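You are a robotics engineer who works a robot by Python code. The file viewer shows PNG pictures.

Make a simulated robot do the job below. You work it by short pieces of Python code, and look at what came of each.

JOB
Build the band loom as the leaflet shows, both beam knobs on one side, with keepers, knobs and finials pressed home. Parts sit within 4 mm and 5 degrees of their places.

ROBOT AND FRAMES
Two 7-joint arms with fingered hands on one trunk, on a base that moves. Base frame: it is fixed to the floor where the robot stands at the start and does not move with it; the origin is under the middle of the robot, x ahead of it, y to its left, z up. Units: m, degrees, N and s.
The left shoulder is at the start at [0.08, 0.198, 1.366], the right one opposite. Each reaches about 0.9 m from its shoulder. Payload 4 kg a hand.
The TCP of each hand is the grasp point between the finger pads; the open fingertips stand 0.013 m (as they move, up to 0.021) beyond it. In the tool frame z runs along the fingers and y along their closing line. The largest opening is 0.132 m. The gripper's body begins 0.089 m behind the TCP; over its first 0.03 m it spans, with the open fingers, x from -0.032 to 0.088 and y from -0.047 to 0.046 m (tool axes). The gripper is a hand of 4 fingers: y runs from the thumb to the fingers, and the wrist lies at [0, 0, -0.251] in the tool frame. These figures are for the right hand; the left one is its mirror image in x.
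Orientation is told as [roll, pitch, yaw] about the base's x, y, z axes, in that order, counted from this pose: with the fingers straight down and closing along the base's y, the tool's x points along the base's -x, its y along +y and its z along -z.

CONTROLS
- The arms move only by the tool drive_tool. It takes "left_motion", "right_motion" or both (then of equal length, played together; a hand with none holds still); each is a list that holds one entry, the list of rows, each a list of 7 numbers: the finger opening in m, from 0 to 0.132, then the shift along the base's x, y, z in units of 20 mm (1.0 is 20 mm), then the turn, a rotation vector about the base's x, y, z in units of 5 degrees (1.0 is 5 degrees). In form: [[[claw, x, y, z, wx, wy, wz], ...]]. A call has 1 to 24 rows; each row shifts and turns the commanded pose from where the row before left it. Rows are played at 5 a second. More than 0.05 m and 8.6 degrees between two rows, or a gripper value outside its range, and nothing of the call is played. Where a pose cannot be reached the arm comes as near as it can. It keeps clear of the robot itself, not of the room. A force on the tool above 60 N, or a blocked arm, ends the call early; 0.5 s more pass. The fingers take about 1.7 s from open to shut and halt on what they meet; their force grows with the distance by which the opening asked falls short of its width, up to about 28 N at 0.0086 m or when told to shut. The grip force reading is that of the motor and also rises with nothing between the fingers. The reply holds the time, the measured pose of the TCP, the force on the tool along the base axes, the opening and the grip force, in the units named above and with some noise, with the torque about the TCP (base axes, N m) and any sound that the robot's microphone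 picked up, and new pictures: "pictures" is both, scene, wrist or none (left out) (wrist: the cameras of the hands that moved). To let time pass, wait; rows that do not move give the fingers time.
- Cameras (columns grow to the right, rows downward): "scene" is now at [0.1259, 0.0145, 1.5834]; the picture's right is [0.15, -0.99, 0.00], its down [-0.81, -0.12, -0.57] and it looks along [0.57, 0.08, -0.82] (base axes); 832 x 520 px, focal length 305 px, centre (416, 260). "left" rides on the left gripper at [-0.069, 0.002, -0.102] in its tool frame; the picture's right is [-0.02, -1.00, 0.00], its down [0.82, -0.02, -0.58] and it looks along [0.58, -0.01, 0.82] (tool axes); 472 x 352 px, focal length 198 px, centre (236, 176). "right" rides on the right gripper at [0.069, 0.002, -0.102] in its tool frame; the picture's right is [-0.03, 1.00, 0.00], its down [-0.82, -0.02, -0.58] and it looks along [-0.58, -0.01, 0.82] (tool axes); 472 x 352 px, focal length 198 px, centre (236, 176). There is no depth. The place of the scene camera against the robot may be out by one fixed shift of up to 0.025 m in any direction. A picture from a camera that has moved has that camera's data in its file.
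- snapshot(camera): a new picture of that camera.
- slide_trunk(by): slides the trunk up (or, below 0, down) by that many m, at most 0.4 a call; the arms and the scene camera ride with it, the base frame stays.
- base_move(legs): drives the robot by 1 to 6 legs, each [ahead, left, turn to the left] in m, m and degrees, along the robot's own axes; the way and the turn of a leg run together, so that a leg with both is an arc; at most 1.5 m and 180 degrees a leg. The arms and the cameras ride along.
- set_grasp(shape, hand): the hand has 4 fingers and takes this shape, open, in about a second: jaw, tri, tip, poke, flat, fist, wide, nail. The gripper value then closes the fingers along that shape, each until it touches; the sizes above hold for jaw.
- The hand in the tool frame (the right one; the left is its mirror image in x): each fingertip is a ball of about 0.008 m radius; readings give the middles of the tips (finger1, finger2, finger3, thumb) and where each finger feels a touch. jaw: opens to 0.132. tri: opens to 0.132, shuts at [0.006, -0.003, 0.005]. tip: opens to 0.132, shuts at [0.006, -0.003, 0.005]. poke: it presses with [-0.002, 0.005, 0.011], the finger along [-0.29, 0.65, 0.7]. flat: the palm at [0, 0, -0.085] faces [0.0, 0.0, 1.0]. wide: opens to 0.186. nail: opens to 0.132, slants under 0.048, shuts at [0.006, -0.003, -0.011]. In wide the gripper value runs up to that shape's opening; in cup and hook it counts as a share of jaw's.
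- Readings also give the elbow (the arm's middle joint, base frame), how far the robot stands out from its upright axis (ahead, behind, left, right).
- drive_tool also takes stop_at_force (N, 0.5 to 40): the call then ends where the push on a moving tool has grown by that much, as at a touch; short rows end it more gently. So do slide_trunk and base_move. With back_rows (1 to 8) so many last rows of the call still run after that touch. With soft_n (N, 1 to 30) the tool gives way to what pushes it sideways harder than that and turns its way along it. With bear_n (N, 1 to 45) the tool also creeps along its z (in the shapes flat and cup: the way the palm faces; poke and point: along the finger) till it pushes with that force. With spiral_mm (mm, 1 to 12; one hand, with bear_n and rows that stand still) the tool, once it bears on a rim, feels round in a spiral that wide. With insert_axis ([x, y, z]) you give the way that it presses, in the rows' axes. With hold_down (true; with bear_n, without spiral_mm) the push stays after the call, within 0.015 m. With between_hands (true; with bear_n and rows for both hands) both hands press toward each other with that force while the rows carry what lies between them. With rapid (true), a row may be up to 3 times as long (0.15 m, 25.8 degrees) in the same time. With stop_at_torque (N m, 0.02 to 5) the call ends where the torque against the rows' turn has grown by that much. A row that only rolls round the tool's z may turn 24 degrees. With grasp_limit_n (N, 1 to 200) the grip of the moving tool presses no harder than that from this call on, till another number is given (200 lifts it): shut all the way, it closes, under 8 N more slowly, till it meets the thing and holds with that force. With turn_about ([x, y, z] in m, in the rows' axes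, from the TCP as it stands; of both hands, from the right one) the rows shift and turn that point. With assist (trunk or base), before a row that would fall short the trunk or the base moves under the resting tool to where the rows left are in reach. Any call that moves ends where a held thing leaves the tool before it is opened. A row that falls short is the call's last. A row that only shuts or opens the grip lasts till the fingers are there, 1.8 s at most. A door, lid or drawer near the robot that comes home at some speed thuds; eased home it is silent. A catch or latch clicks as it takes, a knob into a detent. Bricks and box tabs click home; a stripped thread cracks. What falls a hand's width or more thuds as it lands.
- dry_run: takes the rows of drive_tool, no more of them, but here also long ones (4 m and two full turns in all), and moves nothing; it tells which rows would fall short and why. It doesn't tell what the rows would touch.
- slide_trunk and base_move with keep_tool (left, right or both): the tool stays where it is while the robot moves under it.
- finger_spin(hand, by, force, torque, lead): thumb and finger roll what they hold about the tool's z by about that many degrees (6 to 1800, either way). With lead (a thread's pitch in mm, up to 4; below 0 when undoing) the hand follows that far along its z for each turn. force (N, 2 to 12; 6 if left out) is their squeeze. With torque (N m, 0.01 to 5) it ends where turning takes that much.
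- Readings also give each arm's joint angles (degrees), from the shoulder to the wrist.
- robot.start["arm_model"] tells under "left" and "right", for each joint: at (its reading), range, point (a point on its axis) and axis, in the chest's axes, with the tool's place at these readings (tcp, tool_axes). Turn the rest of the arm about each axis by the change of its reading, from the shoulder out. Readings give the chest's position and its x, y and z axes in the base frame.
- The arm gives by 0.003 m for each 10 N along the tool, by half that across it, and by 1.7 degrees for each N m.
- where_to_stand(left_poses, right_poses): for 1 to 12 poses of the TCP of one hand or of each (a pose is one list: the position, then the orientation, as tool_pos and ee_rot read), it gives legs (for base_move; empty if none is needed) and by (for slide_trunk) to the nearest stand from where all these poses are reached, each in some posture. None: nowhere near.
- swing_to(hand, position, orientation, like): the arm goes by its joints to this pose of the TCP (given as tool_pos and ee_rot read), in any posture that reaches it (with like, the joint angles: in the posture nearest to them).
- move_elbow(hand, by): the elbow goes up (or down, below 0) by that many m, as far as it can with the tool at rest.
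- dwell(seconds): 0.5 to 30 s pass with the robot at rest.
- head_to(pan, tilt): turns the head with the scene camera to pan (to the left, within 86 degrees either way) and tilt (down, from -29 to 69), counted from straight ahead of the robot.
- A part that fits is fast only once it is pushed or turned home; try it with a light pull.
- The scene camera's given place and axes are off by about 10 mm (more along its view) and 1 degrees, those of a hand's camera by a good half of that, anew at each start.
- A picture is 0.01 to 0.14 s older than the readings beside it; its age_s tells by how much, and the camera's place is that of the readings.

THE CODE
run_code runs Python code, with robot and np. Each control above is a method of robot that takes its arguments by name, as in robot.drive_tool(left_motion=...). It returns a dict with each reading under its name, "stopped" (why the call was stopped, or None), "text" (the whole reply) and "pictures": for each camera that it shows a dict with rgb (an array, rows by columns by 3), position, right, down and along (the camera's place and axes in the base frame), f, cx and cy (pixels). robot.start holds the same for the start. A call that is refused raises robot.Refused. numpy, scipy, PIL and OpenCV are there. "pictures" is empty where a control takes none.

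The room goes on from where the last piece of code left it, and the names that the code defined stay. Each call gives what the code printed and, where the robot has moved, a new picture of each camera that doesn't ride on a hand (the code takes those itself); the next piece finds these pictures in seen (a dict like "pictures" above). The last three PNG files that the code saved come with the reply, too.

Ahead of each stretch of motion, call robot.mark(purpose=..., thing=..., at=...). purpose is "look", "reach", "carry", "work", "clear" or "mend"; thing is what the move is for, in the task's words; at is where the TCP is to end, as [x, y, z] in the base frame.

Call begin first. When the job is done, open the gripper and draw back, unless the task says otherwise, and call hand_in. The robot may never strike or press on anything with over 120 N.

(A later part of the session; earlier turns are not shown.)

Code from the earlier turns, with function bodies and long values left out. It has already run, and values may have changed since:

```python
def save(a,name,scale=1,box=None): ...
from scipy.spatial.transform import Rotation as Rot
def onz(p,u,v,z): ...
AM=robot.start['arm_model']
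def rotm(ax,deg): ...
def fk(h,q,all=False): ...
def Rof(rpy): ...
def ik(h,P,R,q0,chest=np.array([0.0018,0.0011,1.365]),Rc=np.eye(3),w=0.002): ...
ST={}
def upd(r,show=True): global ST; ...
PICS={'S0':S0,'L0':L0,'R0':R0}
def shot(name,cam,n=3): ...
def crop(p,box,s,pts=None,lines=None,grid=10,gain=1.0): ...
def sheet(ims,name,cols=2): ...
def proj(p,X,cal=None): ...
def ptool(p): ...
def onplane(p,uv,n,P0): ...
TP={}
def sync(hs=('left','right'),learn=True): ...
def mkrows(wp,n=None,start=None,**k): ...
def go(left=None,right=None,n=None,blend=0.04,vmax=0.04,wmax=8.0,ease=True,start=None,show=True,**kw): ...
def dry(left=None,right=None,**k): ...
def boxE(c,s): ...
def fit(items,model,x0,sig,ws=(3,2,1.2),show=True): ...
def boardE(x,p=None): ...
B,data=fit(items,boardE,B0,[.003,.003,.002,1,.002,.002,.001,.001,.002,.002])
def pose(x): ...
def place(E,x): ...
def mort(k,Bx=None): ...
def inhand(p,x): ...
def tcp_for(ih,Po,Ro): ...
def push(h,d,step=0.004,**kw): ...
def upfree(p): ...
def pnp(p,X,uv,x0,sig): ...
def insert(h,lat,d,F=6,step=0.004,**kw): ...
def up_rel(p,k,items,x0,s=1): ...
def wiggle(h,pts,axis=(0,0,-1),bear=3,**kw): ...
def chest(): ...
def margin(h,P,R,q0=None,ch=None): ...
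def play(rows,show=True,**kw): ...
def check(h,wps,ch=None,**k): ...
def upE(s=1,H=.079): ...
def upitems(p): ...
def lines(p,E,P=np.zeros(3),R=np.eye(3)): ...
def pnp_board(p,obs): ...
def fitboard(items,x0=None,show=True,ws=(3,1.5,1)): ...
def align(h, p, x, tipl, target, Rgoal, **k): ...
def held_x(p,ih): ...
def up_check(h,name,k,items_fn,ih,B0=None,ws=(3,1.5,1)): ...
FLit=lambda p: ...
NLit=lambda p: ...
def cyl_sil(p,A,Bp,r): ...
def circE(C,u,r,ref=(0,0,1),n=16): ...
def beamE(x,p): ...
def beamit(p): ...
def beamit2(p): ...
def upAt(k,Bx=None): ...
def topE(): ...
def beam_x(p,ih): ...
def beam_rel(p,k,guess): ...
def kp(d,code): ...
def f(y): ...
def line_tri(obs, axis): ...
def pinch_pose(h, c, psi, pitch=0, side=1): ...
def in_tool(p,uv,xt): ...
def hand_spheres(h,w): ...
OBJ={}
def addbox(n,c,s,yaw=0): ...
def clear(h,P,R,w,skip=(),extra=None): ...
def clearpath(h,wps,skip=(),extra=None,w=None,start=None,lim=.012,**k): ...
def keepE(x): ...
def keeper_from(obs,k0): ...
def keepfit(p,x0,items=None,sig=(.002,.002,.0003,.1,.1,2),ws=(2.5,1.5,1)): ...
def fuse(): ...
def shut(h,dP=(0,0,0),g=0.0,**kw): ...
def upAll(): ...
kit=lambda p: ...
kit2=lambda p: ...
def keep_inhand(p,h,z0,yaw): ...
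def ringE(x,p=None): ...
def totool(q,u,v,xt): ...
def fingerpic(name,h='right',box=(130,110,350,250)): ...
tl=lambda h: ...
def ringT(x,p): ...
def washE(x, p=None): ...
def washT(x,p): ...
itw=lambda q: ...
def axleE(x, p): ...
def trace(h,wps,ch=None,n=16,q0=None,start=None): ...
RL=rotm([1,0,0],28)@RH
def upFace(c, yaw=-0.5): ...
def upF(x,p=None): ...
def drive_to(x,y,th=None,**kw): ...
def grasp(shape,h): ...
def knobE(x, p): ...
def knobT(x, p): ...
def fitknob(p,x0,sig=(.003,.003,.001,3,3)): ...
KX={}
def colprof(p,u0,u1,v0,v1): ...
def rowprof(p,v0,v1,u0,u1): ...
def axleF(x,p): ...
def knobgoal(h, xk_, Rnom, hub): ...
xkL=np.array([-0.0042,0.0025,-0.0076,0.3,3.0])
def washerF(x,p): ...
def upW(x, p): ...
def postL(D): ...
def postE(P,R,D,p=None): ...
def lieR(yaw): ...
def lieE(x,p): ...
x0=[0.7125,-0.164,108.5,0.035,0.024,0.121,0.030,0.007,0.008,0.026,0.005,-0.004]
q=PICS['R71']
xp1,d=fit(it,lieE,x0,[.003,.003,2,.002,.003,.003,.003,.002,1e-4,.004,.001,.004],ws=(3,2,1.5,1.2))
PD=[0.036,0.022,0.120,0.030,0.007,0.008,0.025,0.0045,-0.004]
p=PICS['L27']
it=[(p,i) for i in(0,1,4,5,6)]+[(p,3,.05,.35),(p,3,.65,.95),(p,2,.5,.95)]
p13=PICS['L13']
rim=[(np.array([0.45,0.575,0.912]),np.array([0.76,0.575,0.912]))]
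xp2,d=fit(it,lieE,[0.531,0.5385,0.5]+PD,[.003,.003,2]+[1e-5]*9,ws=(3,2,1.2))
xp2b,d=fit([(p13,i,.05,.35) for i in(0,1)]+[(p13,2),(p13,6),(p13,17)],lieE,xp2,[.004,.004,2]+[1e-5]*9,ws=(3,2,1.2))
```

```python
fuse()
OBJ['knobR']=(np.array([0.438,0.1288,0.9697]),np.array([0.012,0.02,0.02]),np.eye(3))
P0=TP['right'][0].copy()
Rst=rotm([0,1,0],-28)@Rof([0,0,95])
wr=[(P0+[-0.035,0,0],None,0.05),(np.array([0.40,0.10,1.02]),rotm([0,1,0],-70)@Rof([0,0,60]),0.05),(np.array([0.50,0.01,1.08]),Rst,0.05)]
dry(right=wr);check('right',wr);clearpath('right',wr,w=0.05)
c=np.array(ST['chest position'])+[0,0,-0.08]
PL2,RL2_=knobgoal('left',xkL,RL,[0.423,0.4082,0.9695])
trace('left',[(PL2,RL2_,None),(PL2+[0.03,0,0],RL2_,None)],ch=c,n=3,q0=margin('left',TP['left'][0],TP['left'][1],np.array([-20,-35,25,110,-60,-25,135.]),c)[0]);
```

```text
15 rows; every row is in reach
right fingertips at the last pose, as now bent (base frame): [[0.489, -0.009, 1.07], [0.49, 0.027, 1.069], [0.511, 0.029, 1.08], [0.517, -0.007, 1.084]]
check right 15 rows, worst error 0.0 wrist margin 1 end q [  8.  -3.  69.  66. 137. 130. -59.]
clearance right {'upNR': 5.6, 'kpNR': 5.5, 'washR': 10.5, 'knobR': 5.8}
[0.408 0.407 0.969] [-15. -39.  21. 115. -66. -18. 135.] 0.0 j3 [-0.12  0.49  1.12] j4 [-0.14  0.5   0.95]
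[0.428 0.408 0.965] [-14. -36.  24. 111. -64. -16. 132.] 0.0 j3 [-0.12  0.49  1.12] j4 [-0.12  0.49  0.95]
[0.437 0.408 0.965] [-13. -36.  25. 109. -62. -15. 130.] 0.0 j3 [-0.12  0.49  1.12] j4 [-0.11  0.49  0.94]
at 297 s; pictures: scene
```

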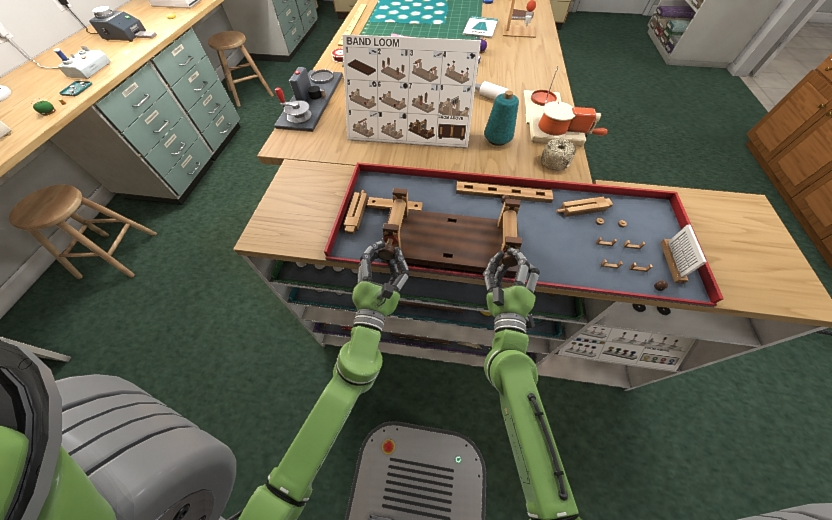

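```python
wr=[(P0+[-0.038,0,0],None,0.05),(np.array([0.40,0.118,1.025]),rotm([0,1,0],-52)@Rof([0,0,60]),0.05),(np.array([0.50,0.01,1.08]),Rst,0.05)]
check('right',wr)
rr=robot.dry_run(right_motion=[[list(map(float,x)) for x in mkrows({'right':wr})['right']]]);print(rr['text'][:120])
if 'every row' in rr['text']:
    robot.mark(purpose="clear",thing="knob",at=[0.50,0.01,1.08])
    r=play({'right':[[0.04,0,0,0,0,0,0],[0.05,-0.05,0,0,0,0,0]]},grasp_limit_n=200,show=False);print(ST.get('right_touch'),ST['right_gripper_width'])
    if not tl('right'):
        r=go(right=wr)
        robot.mark(purpose="carry",thing="knob",at=[float(v) for v in PL2])
        r=robot.slide_trunk(by=-0.08,keep_tool='left');upd(r);sync(learn=False);fuse()
        dry(left=[(PL2,RL2_,None),(PL2+[0.033,0,0],RL2_,None)])
        r=go(left=[(PL2,RL2_,None)],n=2)
p=shot('L45','left',3)
crop(p,(170,70,310,210),7,gain=1.8,lines=lines(p,washerF([0.452,0.4082,0.9688],p))+lines(p,upFace((0.457,0.4082)))).save('a.png')
```

```text
check right 15 rows, worst error 0.0 wrist margin 15 end q [  8.  -6.  75.  60. 139. 126. -56.]
every row is in reach
right fingertips at the last pose, as now bent (base frame): [[0.489, -0.009, 1.07], [0.49, 0.027,
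None 0.0492
t 303.3 stopped: None base [-0.1014, 0.2704, -0.4] chest [-0.1002, 0.2702, 1.3315]
  right [0.4982, 0.0077, 1.0788] [-27.5, 2.3, 94.5] F [-0.5, 0.0, 0.6] T [0.02, 0.0, -0.01] w 0.0496 g 0.0 q [8.5, -8.1, 78.4, 57.7, 140.2, 125.3, -56.3]
   exact right [0.5002 0.0084 1.0788] [-27.56   2.35  94.45]
   > left_touch: [[-0.0159, 0.0185, 0.0029], [0.016, 0.0063, 0.001], [0.0149, -0.0034, 0.0009], [-0.0173, -0.0122, 0.0027]]
   > stops so far: 2
t 305.5 stopped: None base [-0.1014, 0.2704, -0.4] chest [-0.0991, 0.2692, 1.2595]
  left [0.4056, 0.4054, 0.9808] [94.9, -61.9, -96.1] F [0.3, -0.8, 0.1] T [0.01, 0.01, -0.01] w 0.0191 g 15.3 q [-16.6, -28.8, 1.9, 128.3, -55.6, -20.7, 126.1]
  right [0.4991, 0.0076, 0.9997] [-27.5, 2.4, 94.5] F [0.3, -0.1, -0.3] T [0.01, -0.01, 0.0] w 0.0496 g 0.0 q [8.4, -7.5, 75.1, 60.6, 140.1, 125.4, -56.4]
3 rows; every row is in reach
left fingertips at the last pose, as now bent (base frame): [[0.442, 0.419, 0.99], [0.442, 0.423, 0.951], [0.442, 0.414, 0.946], [0.442, 0.386, 0.973]]
t 306.4 stopped: None base [-0.1014, 0.2704, -0.4] chest [-0.1009, 0.2698, 1.2505]
  left [0.4068, 0.4087, 0.9651] [95.8, -61.6, -96.7] F [0.0, -0.4, 0.7] T [0.04, 0.01, 0.02] w 0.0192 g 15.6 q [-15.6, -27.1, -1.2, 128.0, -60.8, -18.5, 130.3]
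   exact left [0.408  0.4085 0.9682] [ 95.9  -61.79 -96.84]
   > left_touch: [[-0.016, 0.018, 0.0026], [0.0156, 0.0055, 0.0027], [0.014, -0.0035, 0.0009], [-0.0164, -0.0118, 0.0026]]
   > stops so far: 2
at 306 s; pictures: scene, a.png
```

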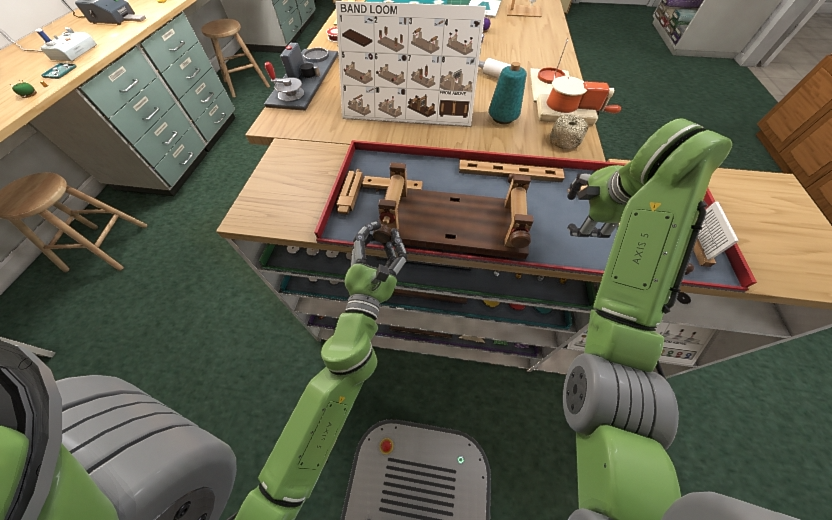

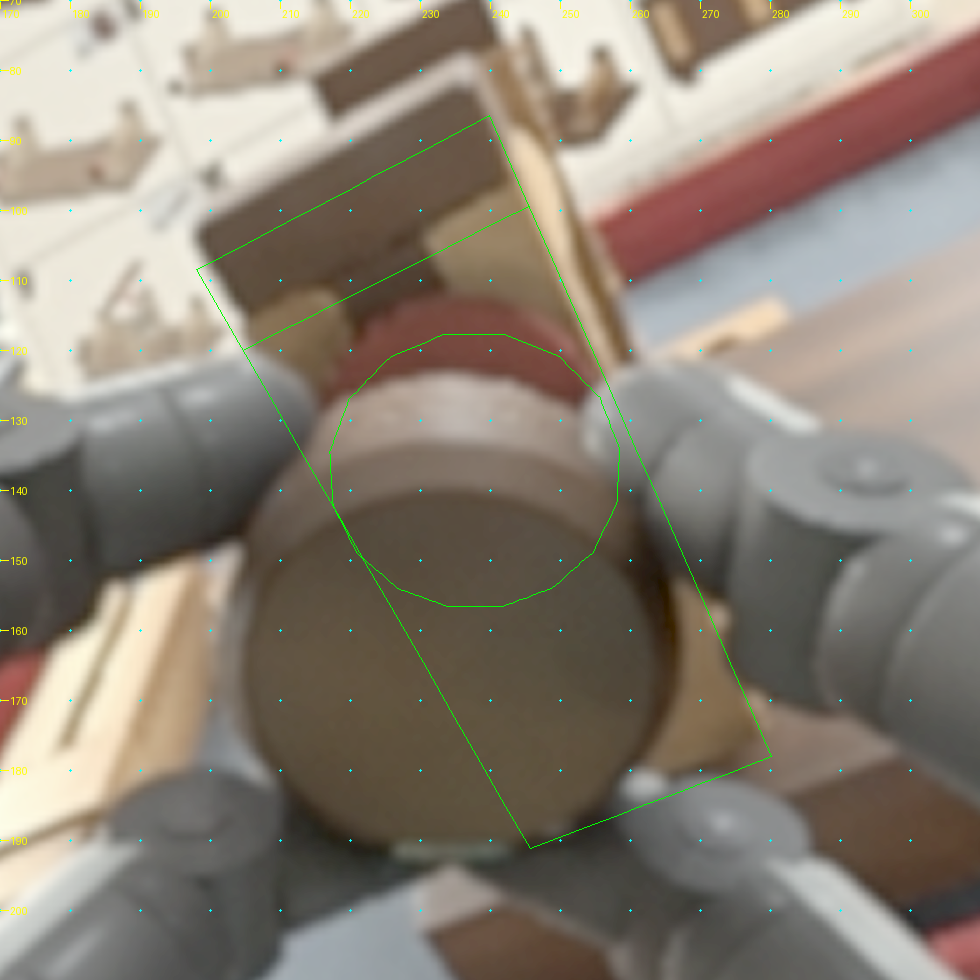

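```python
def upK(x,p=None):
    E=upF(x,p)[:5];return E
res={}
for k,x0 in(('L36',[0.4575,0.4078,0.0015]),('L45',[0.457,0.4085,0.0038])):
    p=PICS[k]
    it=[(p,0,.68,.85),(p,1,.8,.88),(p,1,.9,.97),(p,2,.15,.85),(p,3,.05,.25),(p,3,.75,.95),(p,4,.05,.3)]
    x,d=fit(it,upK,x0,[.0002,.003,.003],ws=(2.5,1.5,1.2));res[k]=x;print(k,'TCP',ptool(p)[0])
p=PICS['L45']
x=fit([(p,i%16,.1,.9) for i in(-3,-2,-1,0,1,2,3)]+[(p,16+i%16,.1,.9) for i in(-1,0,1,4,5,7,8,9,11,12)]+[(p,32+i%16,.1,.9) for i in(-1,0,1)],knobT,KX['L43'],(.002,.002,.002,3,3),ws=(1.5,1.2,1.0))[0]
P,R=ptool(p);RkL=Rot.from_rotvec(np.radians([xkL[3],xkL[4],0])).as_matrix();hub=P+R@(xkL[:3]+RkL[:,2]*.024)
ax=np.array([0.4079,0.971])+res['L45'][1:]-res['L36'][1:];print('hub',hub,'axle',ax,'axis',R@RkL[:,2])
crop(p,(170,70,310,210),7,gain=1.8,lines=lines(p,upK(res['L45']))+lines(p,washerF([0.452,ax[0],ax[1]-0.0006],p))).save('a.png')
```

```text
fit [0.4574 0.4075 0.0017] 
 sd [0.0002 0.0001 0.0002] 
 res [(0, -0.12), (1, 0.13), (2, 0.56), (3, -0.55), (3, -0.28), (4, -0.26)]
L36 TCP [0.4176 0.4089 0.9714]
fit [0.4581 0.4079 0.0026] 
 sd [0.0006 0.0002 0.0002] 
 res [(0, -0.54), (1, 0.56), (1, 0.81), (3, 0.03), (3, -0.1), (4, 0.12)]
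L45 TCP [0.408  0.4085 0.9682]
fit [-0.0048  0.0025 -0.0091  0.4456  0.8777] 
 sd [0.0001 0.0001 0.0003 0.3618 0.2735] 
 res [(13, -0.19), (14, -0.02), (15, 0.14), (0, 0.0), (1, -0.14), (2, 0.47), (3, 0.29), (31, 0.03), (16, 0.0), (17, -0.32), (20, 0.12), (21, -0.12), (23, -0.23), (24, -0.03), (25, -0.21), (27, 0.0), (28, 0.57), (47, -0.09), (32, 0.02), (33, 0.01)]
hub [0.4242 0.4087 0.9727] axle [0.4083 0.9719] axis [ 1.     -0.0086 -0.0001]
Traceback (most recent call last):
  File "code170", line 2, in upK
    E=upF(x,p)[:5];return E
      ~~~^^^^^
  File "code141", line 3, in upF
    E=upFace((x[0],x[1]));d=np.array([0,0,x[2]]);return [(a+d,b+d) for a,b in E]+cyl_sil(p,np.array([x[0]-0.02,x[1],0.969+x[2]]),np.array([x[0],x[1],0.969+x[2]]),0.006)
                                                                                 ~~~~~~~^^^^^^^^^^^^^^^^^^^^^^^^^^^^^^^^^^^^^^^^^^^^^^^^^^^^^^^^^^^^^^^^^^^^^^^^^^^^^^^^
  File "code54", line 4, in cyl_sil
    o=cam(p)[0];A=np.array(A,float);Bp=np.array(Bp,float);u=(Bp-A)/np.linalg.norm(Bp-A)
      ~~~^^^
  File "code9", line 4, in cam
    c=(cal or CAL)[p['cam']]
                   ~^^^^^^^
TypeError: 'NoneType' object is not subscriptable
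at 306 s; pictures: none, as the robot has not moved
```

```python
c36=[(200.5,108.8),(242.5,87.5),(206.5,121.5),(248.5,101),(283,179.5)];c45=[(197.7,103.3),(236.5,82.3),(204.5,115.5),(242.5,96),(277.5,174.5)]
A=np.array([np.ravel(onplane(PICS['L36'],uv,np.array([1,0,0.]),np.array([0.4575,0,0]))) for uv in c36]);Bq=np.array([np.ravel(onplane(PICS['L45'],uv,np.array([1,0,0.]),np.array([0.4575,0,0]))) for uv in c45])
print(A[:,1:],Bq[:,1:],(Bq-A)[:,1:].mean(0))
ax=np.array([0.4079,0.971])+(Bq-A)[:,1:].mean(0)
xkL=np.array([-0.0045,0.0025,-0.0083,0.3,2.2]);RkL=Rot.from_rotvec(np.radians([xkL[3],xkL[4],0])).as_matrix();hub=P+R@(xkL[:3]+RkL[:,2]*.024);print('hub',hub,'axle',ax)
sheet([crop(PICS['L36'],(190,75,300,195),7,gain=1.8,pts=c36),crop(p,(185,70,295,190),7,gain=1.8,pts=c45,lines=lines(p,washerF([0.452,ax[0],ax[1]-0.0006],p)))],'a.png')
```

```text
[[0.4232 1.0042]
 [0.3897 1.0038]
 [0.4242 0.9941]
 [0.3896 0.9939]
 [0.3897 0.9167]] [[0.4245 1.006 ]
 [0.3912 1.0061]
 [0.4246 0.9956]
 [0.3913 0.9956]
 [0.3912 0.9181]] [0.0013 0.0017]
hub [0.4235 0.4085 0.9733] axle [0.4092 0.9727]
at 306 s; pictures: a.png
```

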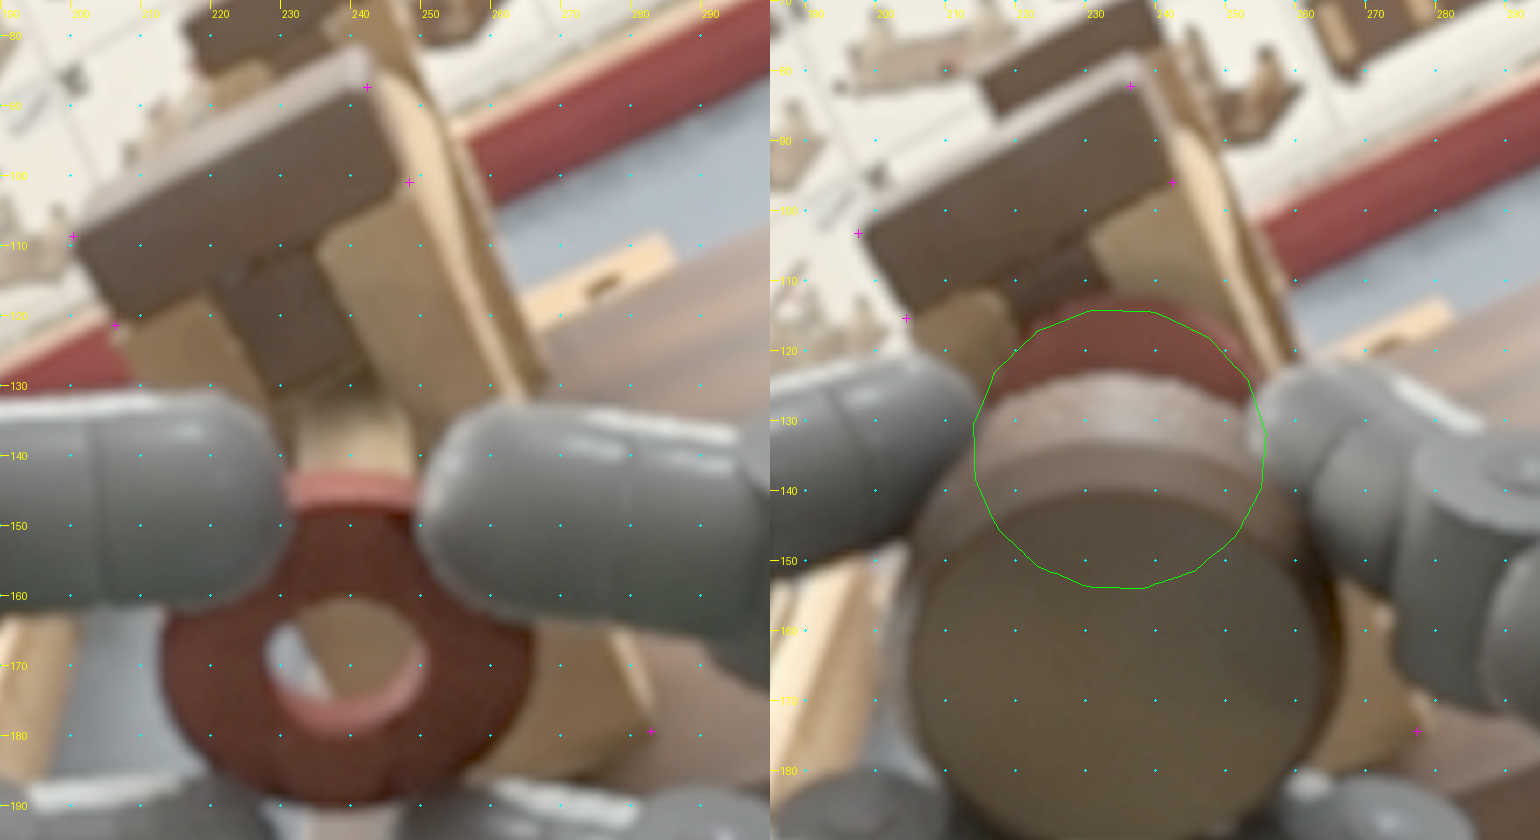

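```python
robot.mark(purpose="work",thing="knob",at=[0.438,0.409,0.965])
x0_=TP['left'][0][0]
r=insert('left',[0.003,0.0006,-0.0005],[0.019,-0.0002,0],F=6,step=0.003)
if not r['stopped']:
    r=insert('left',[0,0,0],[0.009,0,0],F=12,step=0.002)
p=shot('L46','left',2)
crop(p,(170,70,310,210),7,gain=1.8).save('a.png')
```

```text
t 308.5 stopped: None base [-0.1014, 0.2704, -0.4] chest [-0.1011, 0.2696, 1.2505]
  left [0.429, 0.4093, 0.964] [96.1, -61.7, -96.9] F [-1.8, -0.4, 1.9] T [0.01, -0.02, -0.01] w 0.0187 g 18.0 q [-13.7, -24.4, 0.9, 124.3, -54.4, -17.1, 123.4]
   exact left [0.4303 0.4083 0.9639] [ 95.97 -61.8  -96.96]
   > left_touch: [[-0.0157, 0.0175, 0.0041], [0.0152, 0.0061, 0.0023], [0.0141, -0.0031, 0.0015], [-0.0172, -0.0115, 0.0035]]
   > stops so far: 2
   went [ 0.0223 -0.0002 -0.0043]
t 310.1 stopped: None base [-0.1014, 0.2704, -0.4] chest [-0.0999, 0.2694, 1.2523]
  left [0.4364, 0.4096, 0.9647] [96.2, -61.7, -97.1] F [-4.4, -0.5, 4.1] T [0.02, -0.04, -0.03] w 0.0186 g 21.7 q [-13.0, -23.4, 1.7, 122.8, -52.3, -16.6, 121.0]
   exact left [0.4373 0.4084 0.9653] [ 96.43 -61.72 -97.4 ]
   > left_touch: [[-0.0157, 0.0185, 0.002], [0.0144, 0.0043, 0.0007], [0.0137, -0.0018, 0.0007], [-0.0173, -0.0122, 0.0025]]
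   > stops so far: 2
   went [0.007  0.0001 0.0014]
at 310 s; pictures: scene, a.png
```

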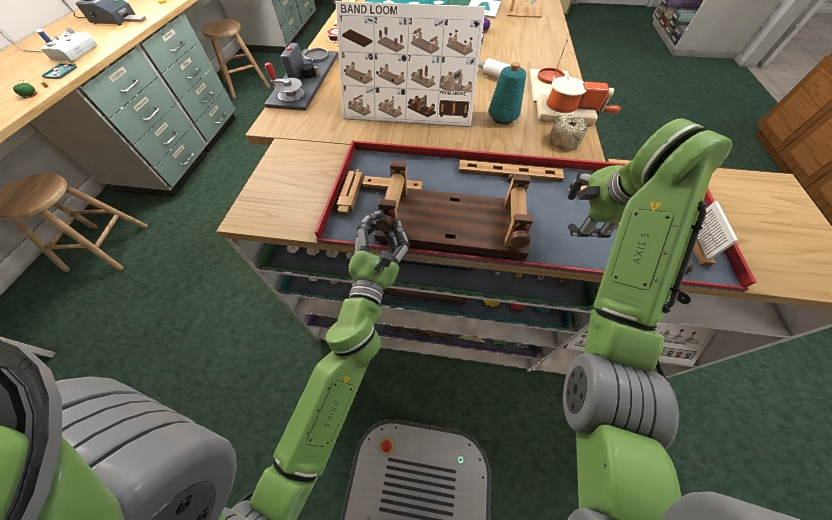

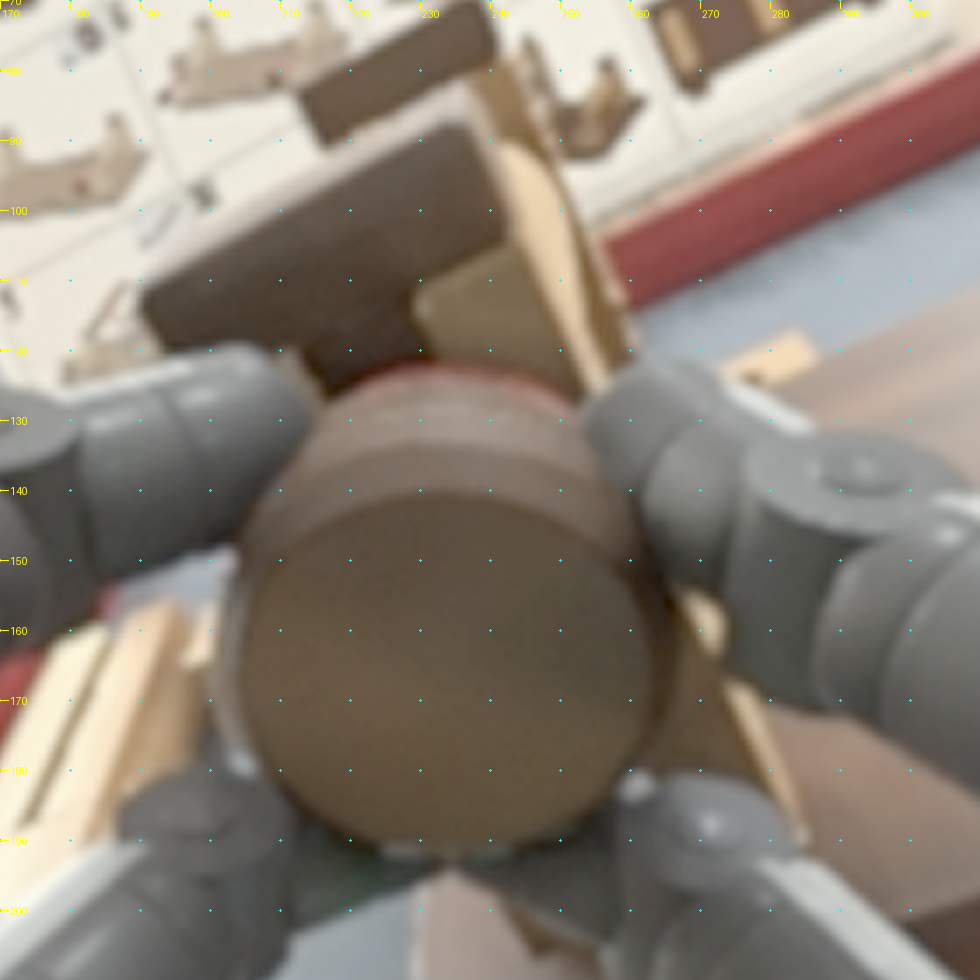

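```python
r=insert('left',[0.0005,0,0.0007],[0.003,0,0],F=10,step=0.0015)
p=shot('L47','left',2)
crop(p,(170,70,310,210),7,gain=1.8).save('a.png')
```

```text
t 311.1 stopped: None base [-0.1014, 0.2704, -0.4] chest [-0.1001, 0.2693, 1.2523]
  left [0.4389, 0.4081, 0.9646] [96.1, -61.7, -97.1] F [-5.3, -1.7, 4.2] T [0.0, -0.04, -0.08] w 0.0189 g 21.8 q [-12.9, -23.3, 2.3, 122.4, -50.5, -16.6, 119.2]
   exact left [0.4405 0.4081 0.9667] [ 96.17 -61.76 -97.21]
   > left_touch: [[-0.0165, 0.0181, 0.0034], [0.0153, 0.0047, 0.0006], [0.0136, -0.0024, 0.0014], [-0.0173, -0.0116, 0.0031]]
   > heard: snap
   > stops so far: 2
   went [ 0.0032 -0.0003  0.0014]
at 311 s; pictures: scene, a.png
```

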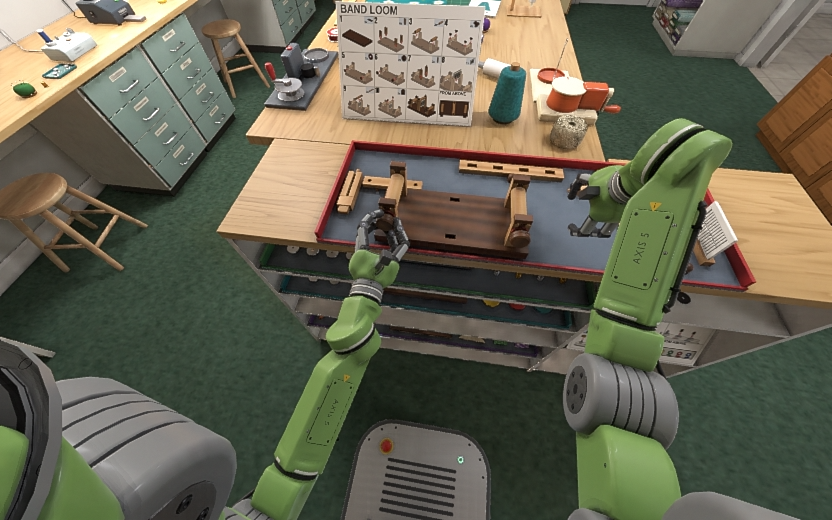

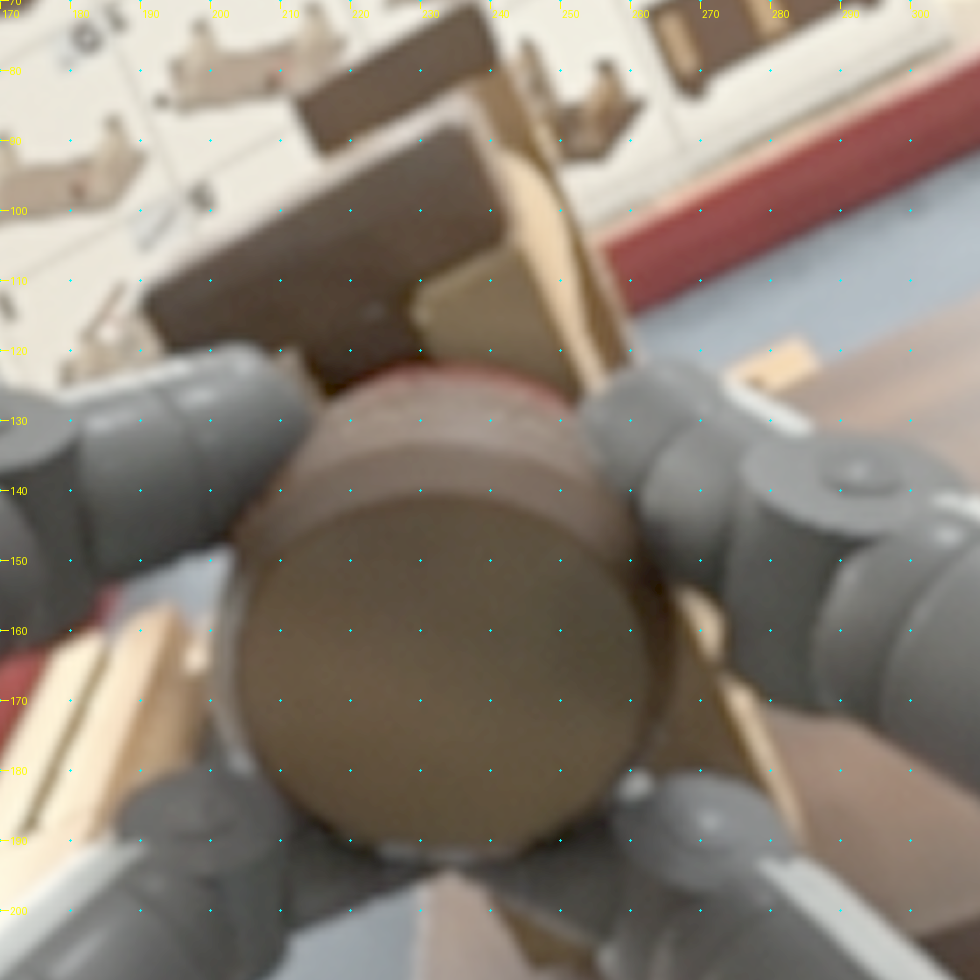

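```python
OBJ['knobL']=(np.array([0.442,0.4085,0.9697]),np.array([0.012,0.02,0.02]),np.eye(3))
def sim(h,q0,poses,ch,n=6,show=True):
    # follow a list of (P,R) from joint angles q0 with the chest at ch
    q=np.array(q0,float);lo,hi=np.array(AM[h]['range']).T;out=[]
    Pp,Rp=fk(h,q);Pp=Pp+ch
    for P,R in poses:
        worst=0;mm=99
        for t in np.linspace(0,1,n+1)[1:]:
            Rt=Rot.from_rotvec(Rot.from_matrix(R@Rp.T).as_rotvec()*t).as_matrix()@Rp
            q,e=ik(h,Pp+(np.array(P)-Pp)*t,Rt,q,np.array(ch),np.eye(3));worst=max(worst,e);mm=min(mm,np.minimum(q-lo,hi-q)[4:].min())
        Pp,Rp=np.array(P),R
        if show: print('  ',h,np.round(P,3),q.round(),'err',round(worst,1),'wm',round(mm))
    return q
for bx,by in((0.05,0.15),(0.03,0.16),(0.0,0.17)):
    print('base',bx,by);ch=np.array([bx,by,1.252])
    q=sim('left',[10,-10,80,50,45,-130,130],[((0.565,0.539,0.99),Rof([0,-20,0])),((0.578,0.535,0.905),Rof([0,8,0])),((0.578,0.52,1.0),Rof([0,-20,0])),((0.56,0.40,1.10),Rof([0,-70,0])),((0.574,0.267,1.0),Rof([0,-82,0])),((0.574,0.267,0.96),Rof([0,-82,0]))],ch)
    q=sim('right',ST['right_joint angles'],[((0.699,-0.119,0.96),Rof([0,0,108])),((0.699,-0.119,0.904),Rof([0,0,108]))],ch)
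```

```text
base 0.05 0.15
   left [0.565 0.539 0.99 ] [  29.  -14.   88.   52.   62. -138.  118.] err 0.0 wm 26
   left [0.578 0.535 0.905] [  21.   15.   69.   21.   57. -148.  128.] err 0.0 wm 16
   left [0.578 0.52  1.   ] [  25.  -12.   88.   51.   62. -139.  122.] err 0.0 wm 17
   left [0.56 0.4  1.1 ] [ 15. -43.  62. 120.  39. -82. 103.] err 0.0 wm 31
   left [0.574 0.267 1.   ] [-22. -38.  32. 118. -26. -44. 136.] err 0.0 wm 36
   left [0.574 0.267 0.96 ] [-22. -36.  27. 115. -34. -38. 142.] err 0.0 wm 30
   right [ 0.699 -0.119  0.96 ] [  7.  38.  52.  17. 129. 136. -76.] err 0.0 wm 27
   right [ 0.699 -0.119  0.904] [  7.  36.  45.  21. 134. 128. -71.] err 0.0 wm 29
base 0.03 0.16
   left [0.565 0.539 0.99 ] [  26.  -10.   86.   49.   60. -136.  119.] err 0.0 wm 28
   left [0.578 0.535 0.905] [  19.   21.   64.   20.   55. -145.  128.] err 0.0 wm 19
   left [0.578 0.52  1.   ] [  23.   -8.   85.   49.   60. -137.  123.] err 0.0 wm 19
   left [0.56 0.4  1.1 ] [ 11. -40.  63. 116.  35. -82. 105.] err 0.0 wm 33
   left [0.574 0.267 1.   ] [-23. -35.  35. 113. -26. -45. 136.] err 0.0 wm 36
   left [0.574 0.267 0.96 ] [-23. -33.  29. 111. -34. -39. 142.] err 0.0 wm 30
   right [ 0.699 -0.119  0.96 ] [  8.  47.  42.  16. 132. 132. -74.] err 0.0 wm 27
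   right [ 0.699 -0.119  0.904] [  8.  44.  36.  20. 137. 124. -69.] err 0.0 wm 27
base 0.0 0.17
   left [0.565 0.539 0.99 ] [  23.   -3.   81.   46.   57. -133.  119.] err 0.0 wm 31
   left [0.578 0.535 0.905] [  17.   30.   55.   17.   52. -141.  127.] err 0.0 wm 23
   left [0.578 0.52  1.   ] [  20.   -1.   80.   45.   57. -135.  123.] err 0.0 wm 23
   left [0.56 0.4  1.1 ] [  8. -35.  64. 109.  31. -81. 107.] err 0.0 wm 35
   left [0.574 0.267 1.   ] [-22. -30.  37. 107. -25. -45. 135.] err 0.0 wm 37
   left [0.574 0.267 0.96 ] [-22. -29.  32. 104. -33. -39. 141.] err 0.0 wm 31
   right [ 0.699 -0.119  0.96 ] [  8.  63.  22.  14. 137. 123. -69.] err 0.0 wm 26
   right [ 0.699 -0.119  0.904] [  8.  62.  14.  17. 142. 115. -65.] err 0.0 wm 22
at 311 s; pictures: none, as the robot has not moved
```

```python
fuse()
P0=TP['left'][0].copy();bx,by,bt=ST['robot x, y, heading'];sh=np.array([bx-0.04,by-0.155,0])
wl=[(P0+[-0.038,0,0.002],None,0.05),(np.array([0.402,0.46,1.0]),rotm([1,0,0],12)@Rof([0,-58,0]),0.05),(np.array([0.56,0.535,0.985])+sh,Rof([0,-18,0]),0.05)]
check('left',wl);clearpath('left',wl,w=0.05)
rr=robot.dry_run(left_motion=[[list(map(float,x)) for x in mkrows({'left':wl})['left']]]);print(rr['text'][:400])
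```

```text
check left 15 rows, worst error 0.0 wrist margin 11 end q [  28.   -6.   72.   65.   73. -153.  132.]
clearance left {'board': 10.4, 'upNL': 3.5, 'kpNL': 5.4, 'washL': 6.7, 'knobL': -0.3}
every row is in reach
left fingertips at the last pose, as now bent (base frame): [[0.438, 0.673, 0.985], [0.403, 0.658, 0.976], [0.403, 0.649, 0.976], [0.439, 0.637, 0.985]]
at 311 s; pictures: scene
```

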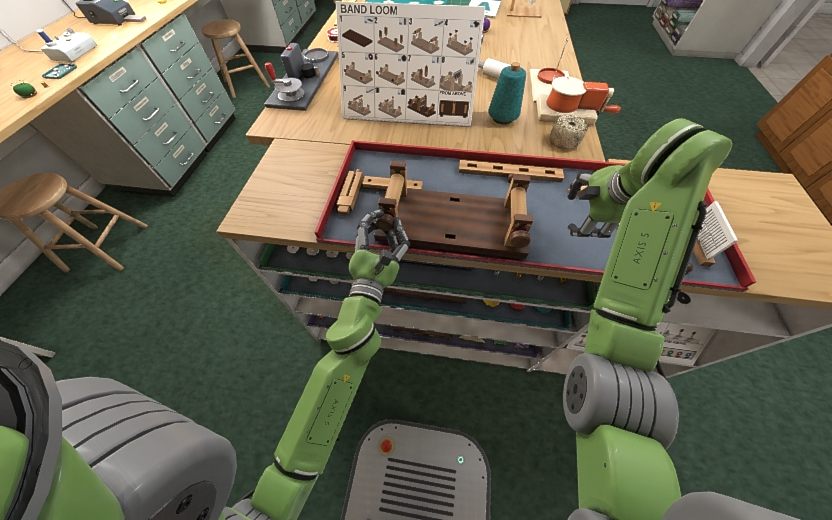

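```python
wl=[(P0+[-0.046,0,0.003],None,0.05),(np.array([0.40,0.45,1.0]),rotm([1,0,0],10)@Rof([0,-48,0]),0.05),(np.array([0.56,0.535,0.985])+sh,Rof([0,-18,0]),0.05)]
trace('left',wl,n=10);clearpath('left',wl,w=0.05,skip=('knobL',))
rr=robot.dry_run(left_motion=[[list(map(float,x)) for x in mkrows({'left':wl})['left']]]);print(rr['text'][:100])
if 'every row' in rr['text']:
    robot.mark(purpose="clear",thing="knob",at=[float(v) for v in wl[-1][0]])
    r=play({'left':[[0.04,0,0,0.02,0,0,0],[0.052,-0.05,0,0.05,0,0,0]]},grasp_limit_n=200,show=False);print(ST.get('left_touch'),ST['left_gripper_width'])
    if not tl('left'):
        r=go(left=wl)
        if not r['short']:
            robot.mark(purpose="reach",thing="slotted posts",at=[0.578,0.535,0.905])
            r=drive_to(0.04,0.155,0.0)
p=shot('L48','left',3);q=shot('R79','right',3);s=shot('S23','scene',3)
save(p['rgb'],'a.png',2);save(q['rgb'],'b.png',2)
```

```text
[0.427 0.408 0.966] [-14. -25.   1. 125. -54. -17. 123.] 0.0 j3 [-0.09  0.48  1.1 ] j4 [-0.12  0.49  0.93]
[0.405 0.41  0.969] [-15. -28.  -1. 128. -59. -18. 128.] 0.0 j3 [-0.1   0.49  1.1 ] j4 [-0.14  0.5   0.94]
[0.398 0.417 0.975] [-17. -32.   6. 132. -34. -32. 113.] 0.0 j3 [-0.1   0.49  1.11] j4 [-0.14  0.5   0.94]
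[0.397 0.426 0.982] [-17. -32.  15. 135. -13. -57. 110.] 0.0 j3 [-0.1   0.49  1.11] j4 [-0.12  0.5   0.94]
[0.398 0.438 0.99 ] [-15. -29.  27. 133.   4. -85. 115.] 0.0 j3 [-0.1   0.49  1.11] j4 [-0.07  0.48  0.94]
[0.4   0.453 0.995] [ -10.  -26.   41.  124.   21. -111.  124.] 0.0 j3 [-0.09  0.48  1.1 ] j4 [-0.01  0.46  0.95]
[0.405 0.508 0.996] [   5.  -24.   54.  111.   43. -128.  127.] 0.0 j3 [-0.09  0.46  1.1 ] j4 [0.03 0.47 0.97]
[0.411 0.573 0.991] [  18.  -19.   65.   93.   60. -141.  129.] 0.0 j3 [-0.07  0.45  1.09] j4 [0.07 0.49 1.  ]
[0.416 0.628 0.987] [  25.  -11.   71.   73.   70. -150.  131.] 0.0 j3 [-0.05  0.45  1.09] j4 [0.1  0.52 1.04]
[0.419 0.65  0.985] [  28.   -6.   72.   65.   73. -153.  132.] 0.0 j3 [-0.03  0.46  1.09] j4 [0.12 0.53 1.05]
clearance left {'board': 10.6, 'upNL': 3.9, 'kpNL': 5.9, 'washL': 7.0}
every row is in reach
left fingertips at the last pose, as now bent (base frame): [[0.438, 0.673, 0.
None 0.0519
t 317.7 stopped: None base [-0.1014, 0.2704, -0.4] chest [-0.099, 0.2695, 1.2734]
  left [0.4219, 0.6527, 0.9843] [0.0, -18.2, 0.4] F [0.3, -0.8, -0.5] T [-0.03, 0.02, -0.03] w 0.0501 g 0.1 q [27.9, -6.0, 67.7, 67.9, 69.6, -148.7, 128.5]
   exact left [0.4219 0.6534 0.9869] [ -0.01 -18.17   0.34]
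   > stops so far: 2
t 319.8 stopped: None base [0.0386, 0.1562, -0.3] chest [0.0427, 0.1531, 1.2728]
  left [0.5607, 0.538, 0.9843] [-0.1, -18.0, 0.6] F [0.4, -0.7, 0.2] T [0.04, -0.04, -0.02] w 0.0501 g 0.1 q [27.9, -6.1, 67.8, 67.9, 69.6, -148.8, 128.5]
  right [0.6428, -0.1068, 0.9975] [-27.5, 2.4, 94.8] F [-0.8, 0.1, -0.6] T [0.0, -0.02, 0.02] w 0.0496 g 0.1 q [8.4, -6.1, 68.2, 66.6, 139.5, 126.3, -56.9]
at 320 s; pictures: scene, a.png, b.png
```

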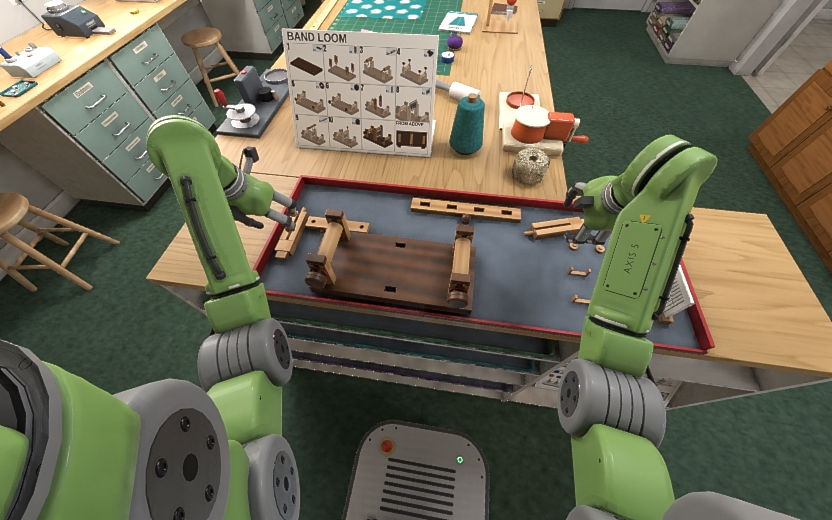

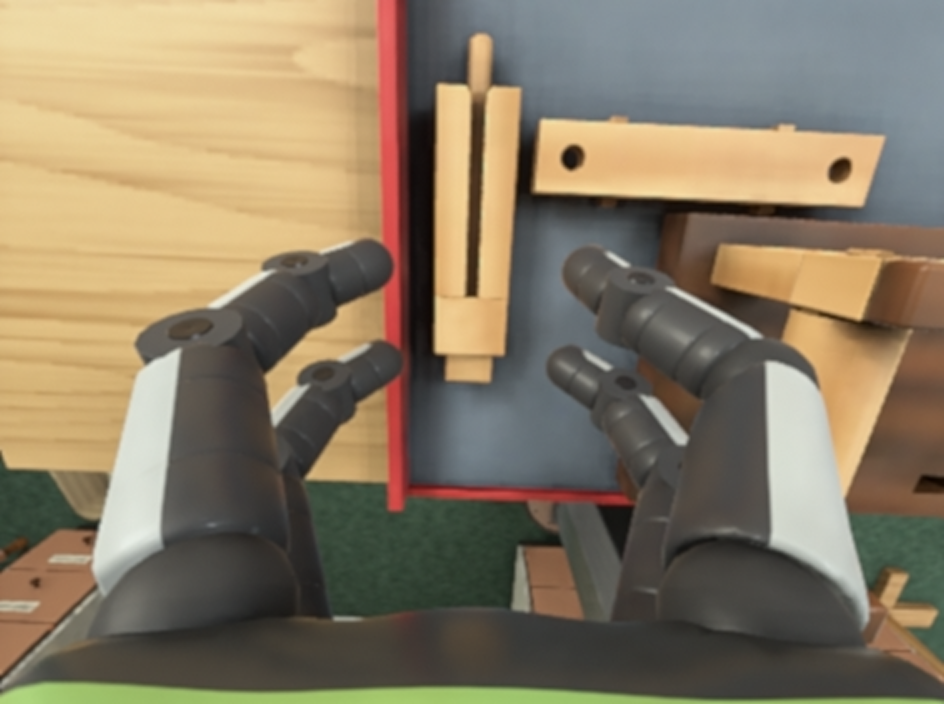

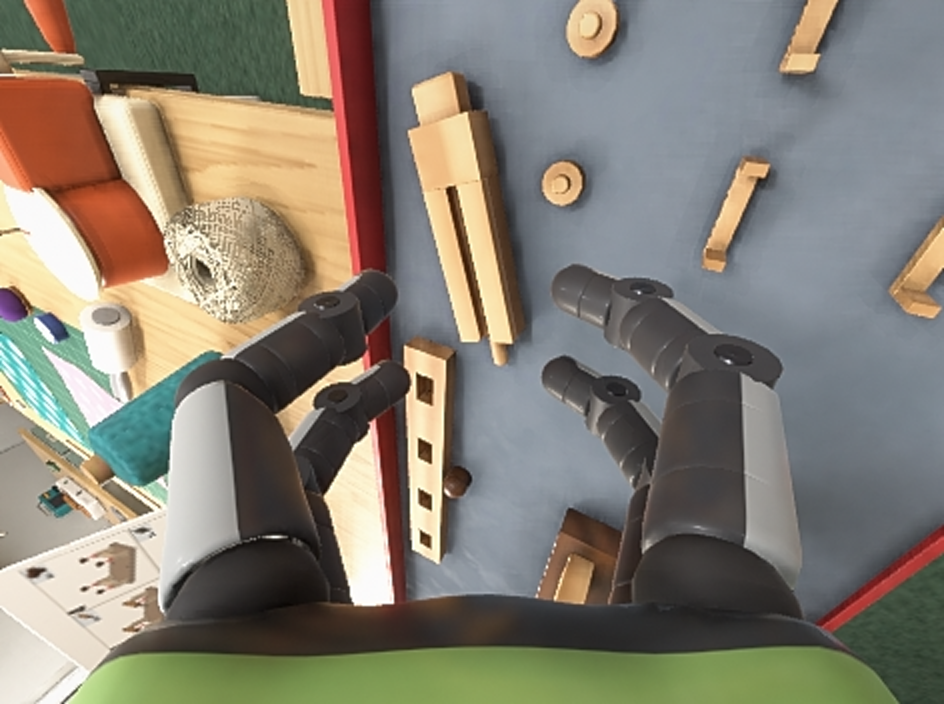

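```python
p=PICS['L48'];q=PICS['R79']
it=[(q,i) for i in(0,1,4,5,6,2,15,16,17)]+[(q,7),(q,3,.05,.35),(q,3,.65,.95),(q,18),(q,23,.5,.85),(q,24,.5,.85),(q,25,0,1)]
xq,d=fit(it,lieE,[0.7133,-0.1617,108.1]+PD,[.004,.004,2,.001,.002,.002,.002,.001,1e-4,.002,.0005,.002],ws=(4,3,2,1.2))
it=[(p,i) for i in(0,1,4,5,6,2,17)]+[(p,3,.05,.35),(p,3,.65,.95),(p,23,.3,.85),(p,24,.3,.85)]
xl,d=fit(it,lieE,[0.530,0.539,0.5]+PD,[.004,.004,2]+[1e-5]*9,ws=(4,3,2,1.2))
def barL(x,p=None):
    # x,y,ztop,yaw,length,width,hole pitch,hole r
    Rz=rotm([0,0,1],x[3]);C=np.array(x[:3]);f=lambda a,b:C+Rz@[a,b,0];L,W=x[4]/2,x[5]/2
    return [(f(-W,-L),f(W,-L)),(f(W,-L),f(W,L)),(f(W,L),f(-W,L)),(f(-W,L),f(-W,-L))]+circE(f(0,-x[6]/2),[0,0,1],x[7],ref=(1,0,0),n=8)+circE(f(0,x[6]/2),[0,0,1],x[7],ref=(1,0,0),n=8)
xb,d=fit([(p,i,.1,.9) for i in range(20)],barL,[0.625,0.434,0.906,0,0.154,0.03,0.124,0.005],[.004,.004,1e-5,2,.004,.002,.003,.001],ws=(4,3,2,1.2),show=False);print('bar',xb)
print('rim',onz(p,197.5,60,.912),onz(p,199,150,.912))
sheet([crop(p,(180,0,460,200),3.5,grid=20,lines=lines(p,lieE(xl,p))+lines(p,barL(xb))+lines(p,rim)+lines(p,boxE(B+np.array([0,0,0]) if np.size(B)==3 else np.r_[B,.9135],[.16,.35,1e-4]))),crop(q,(180,20,310,200),4,grid=20,lines=lines(q,lieE(xq,q)))],'a.png')
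print(B)
```

```text
fit [  0.7148  -0.1617 108.6742   0.0364   0.0216   0.1222   0.0304   0.0071   0.008    0.0231   0.0039  -0.0005] 
 sd [0.0002 0.0001 0.1496 0.0004 0.0005 0.0005 0.0003 0.0003 0.0001 0.0007 0.0002 0.0008] 
 res [(0, 0.02), (1, -0.02), (4, -0.07), (5, -0.09), (6, 0.01), (2, -0.18), (15, 0.01), (16, -0.32), (17, 0.12), (7, -0.17), (3, -0.28), (3, 0.01), (18, 0.2), (23, 0.03), (24, 0.11), (25, 0.08)]
fit [ 0.5284  0.5408  0.3679  0.036   0.022   0.12    0.03    0.007   0.008   0.025   0.0045 -0.004 ] 
 sd [0.0002 0.0003 0.1665 0.     0.     0.     0.     0.     0.     0.     0.     0.    ] 
 res [(0, -0.56), (1, 0.49), (4, 0.56), (5, -0.5), (6, 0.53), (2, 0.89), (17, 0.2), (3, -0.69), (3, -0.68), (23, 0.5), (24, -0.5)]
bar [0.6233 0.4354 0.906  0.0555 0.1565 0.0304 0.1239 0.0051]
rim [0.6335 0.5776 0.912 ] [0.5547 0.5771 0.912 ]
Traceback (most recent call last):
  File "code177", line 12, in <module>
    sheet([crop(p,(180,0,460,200),3.5,grid=20,lines=lines(p,lieE(xl,p))+lines(p,barL(xb))+lines(p,rim)+lines(p,boxE(B+np.array([0,0,0]) if np.size(B)==3 else np.r_[B,.9135],[.16,.35,1e-4]))),crop(q,(180,20,310,200),4,grid=20,lines=lines(q,lieE(xq,q)))],'a.png')
                                                                                                               ~~~~^^^^^^^^^^^^^^^^^^^^^^^^^^^^^^^^^^^^^^^^^^^^^^^^^^^^^^^^^^^^^^^^^^^^^^^^^
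  File "code19", line 16, in boxE
    a=np.zeros(3);a[o[0]]=s1*h[o[0]];a[o[1]]=s2*h[o[1]];b=a.copy();a[ax]=-h[ax];b[ax]=h[ax];E.append((c+a,c+b))
                                                                                                      ~^~
ValueError: operands could not be broadcast together with shapes (11,) (3,)
at 320 s; pictures: none, as the robot has not moved
```

```python
print(B)
sheet([crop(p,(180,0,460,200),3.5,grid=20,lines=lines(p,lieE(xl,p))+lines(p,barL(xb))+lines(p,rim)+lines(p,boardE(B))),crop(q,(180,20,310,200),4,grid=20,lines=lines(q,lieE(xq,q)))],'a.png')
```

```text
[ 0.5211  0.268   0.9135 -0.5     0.1603  0.3504  0.0582  0.1401  0.0125  0.0246]
at 320 s; pictures: a.png
```

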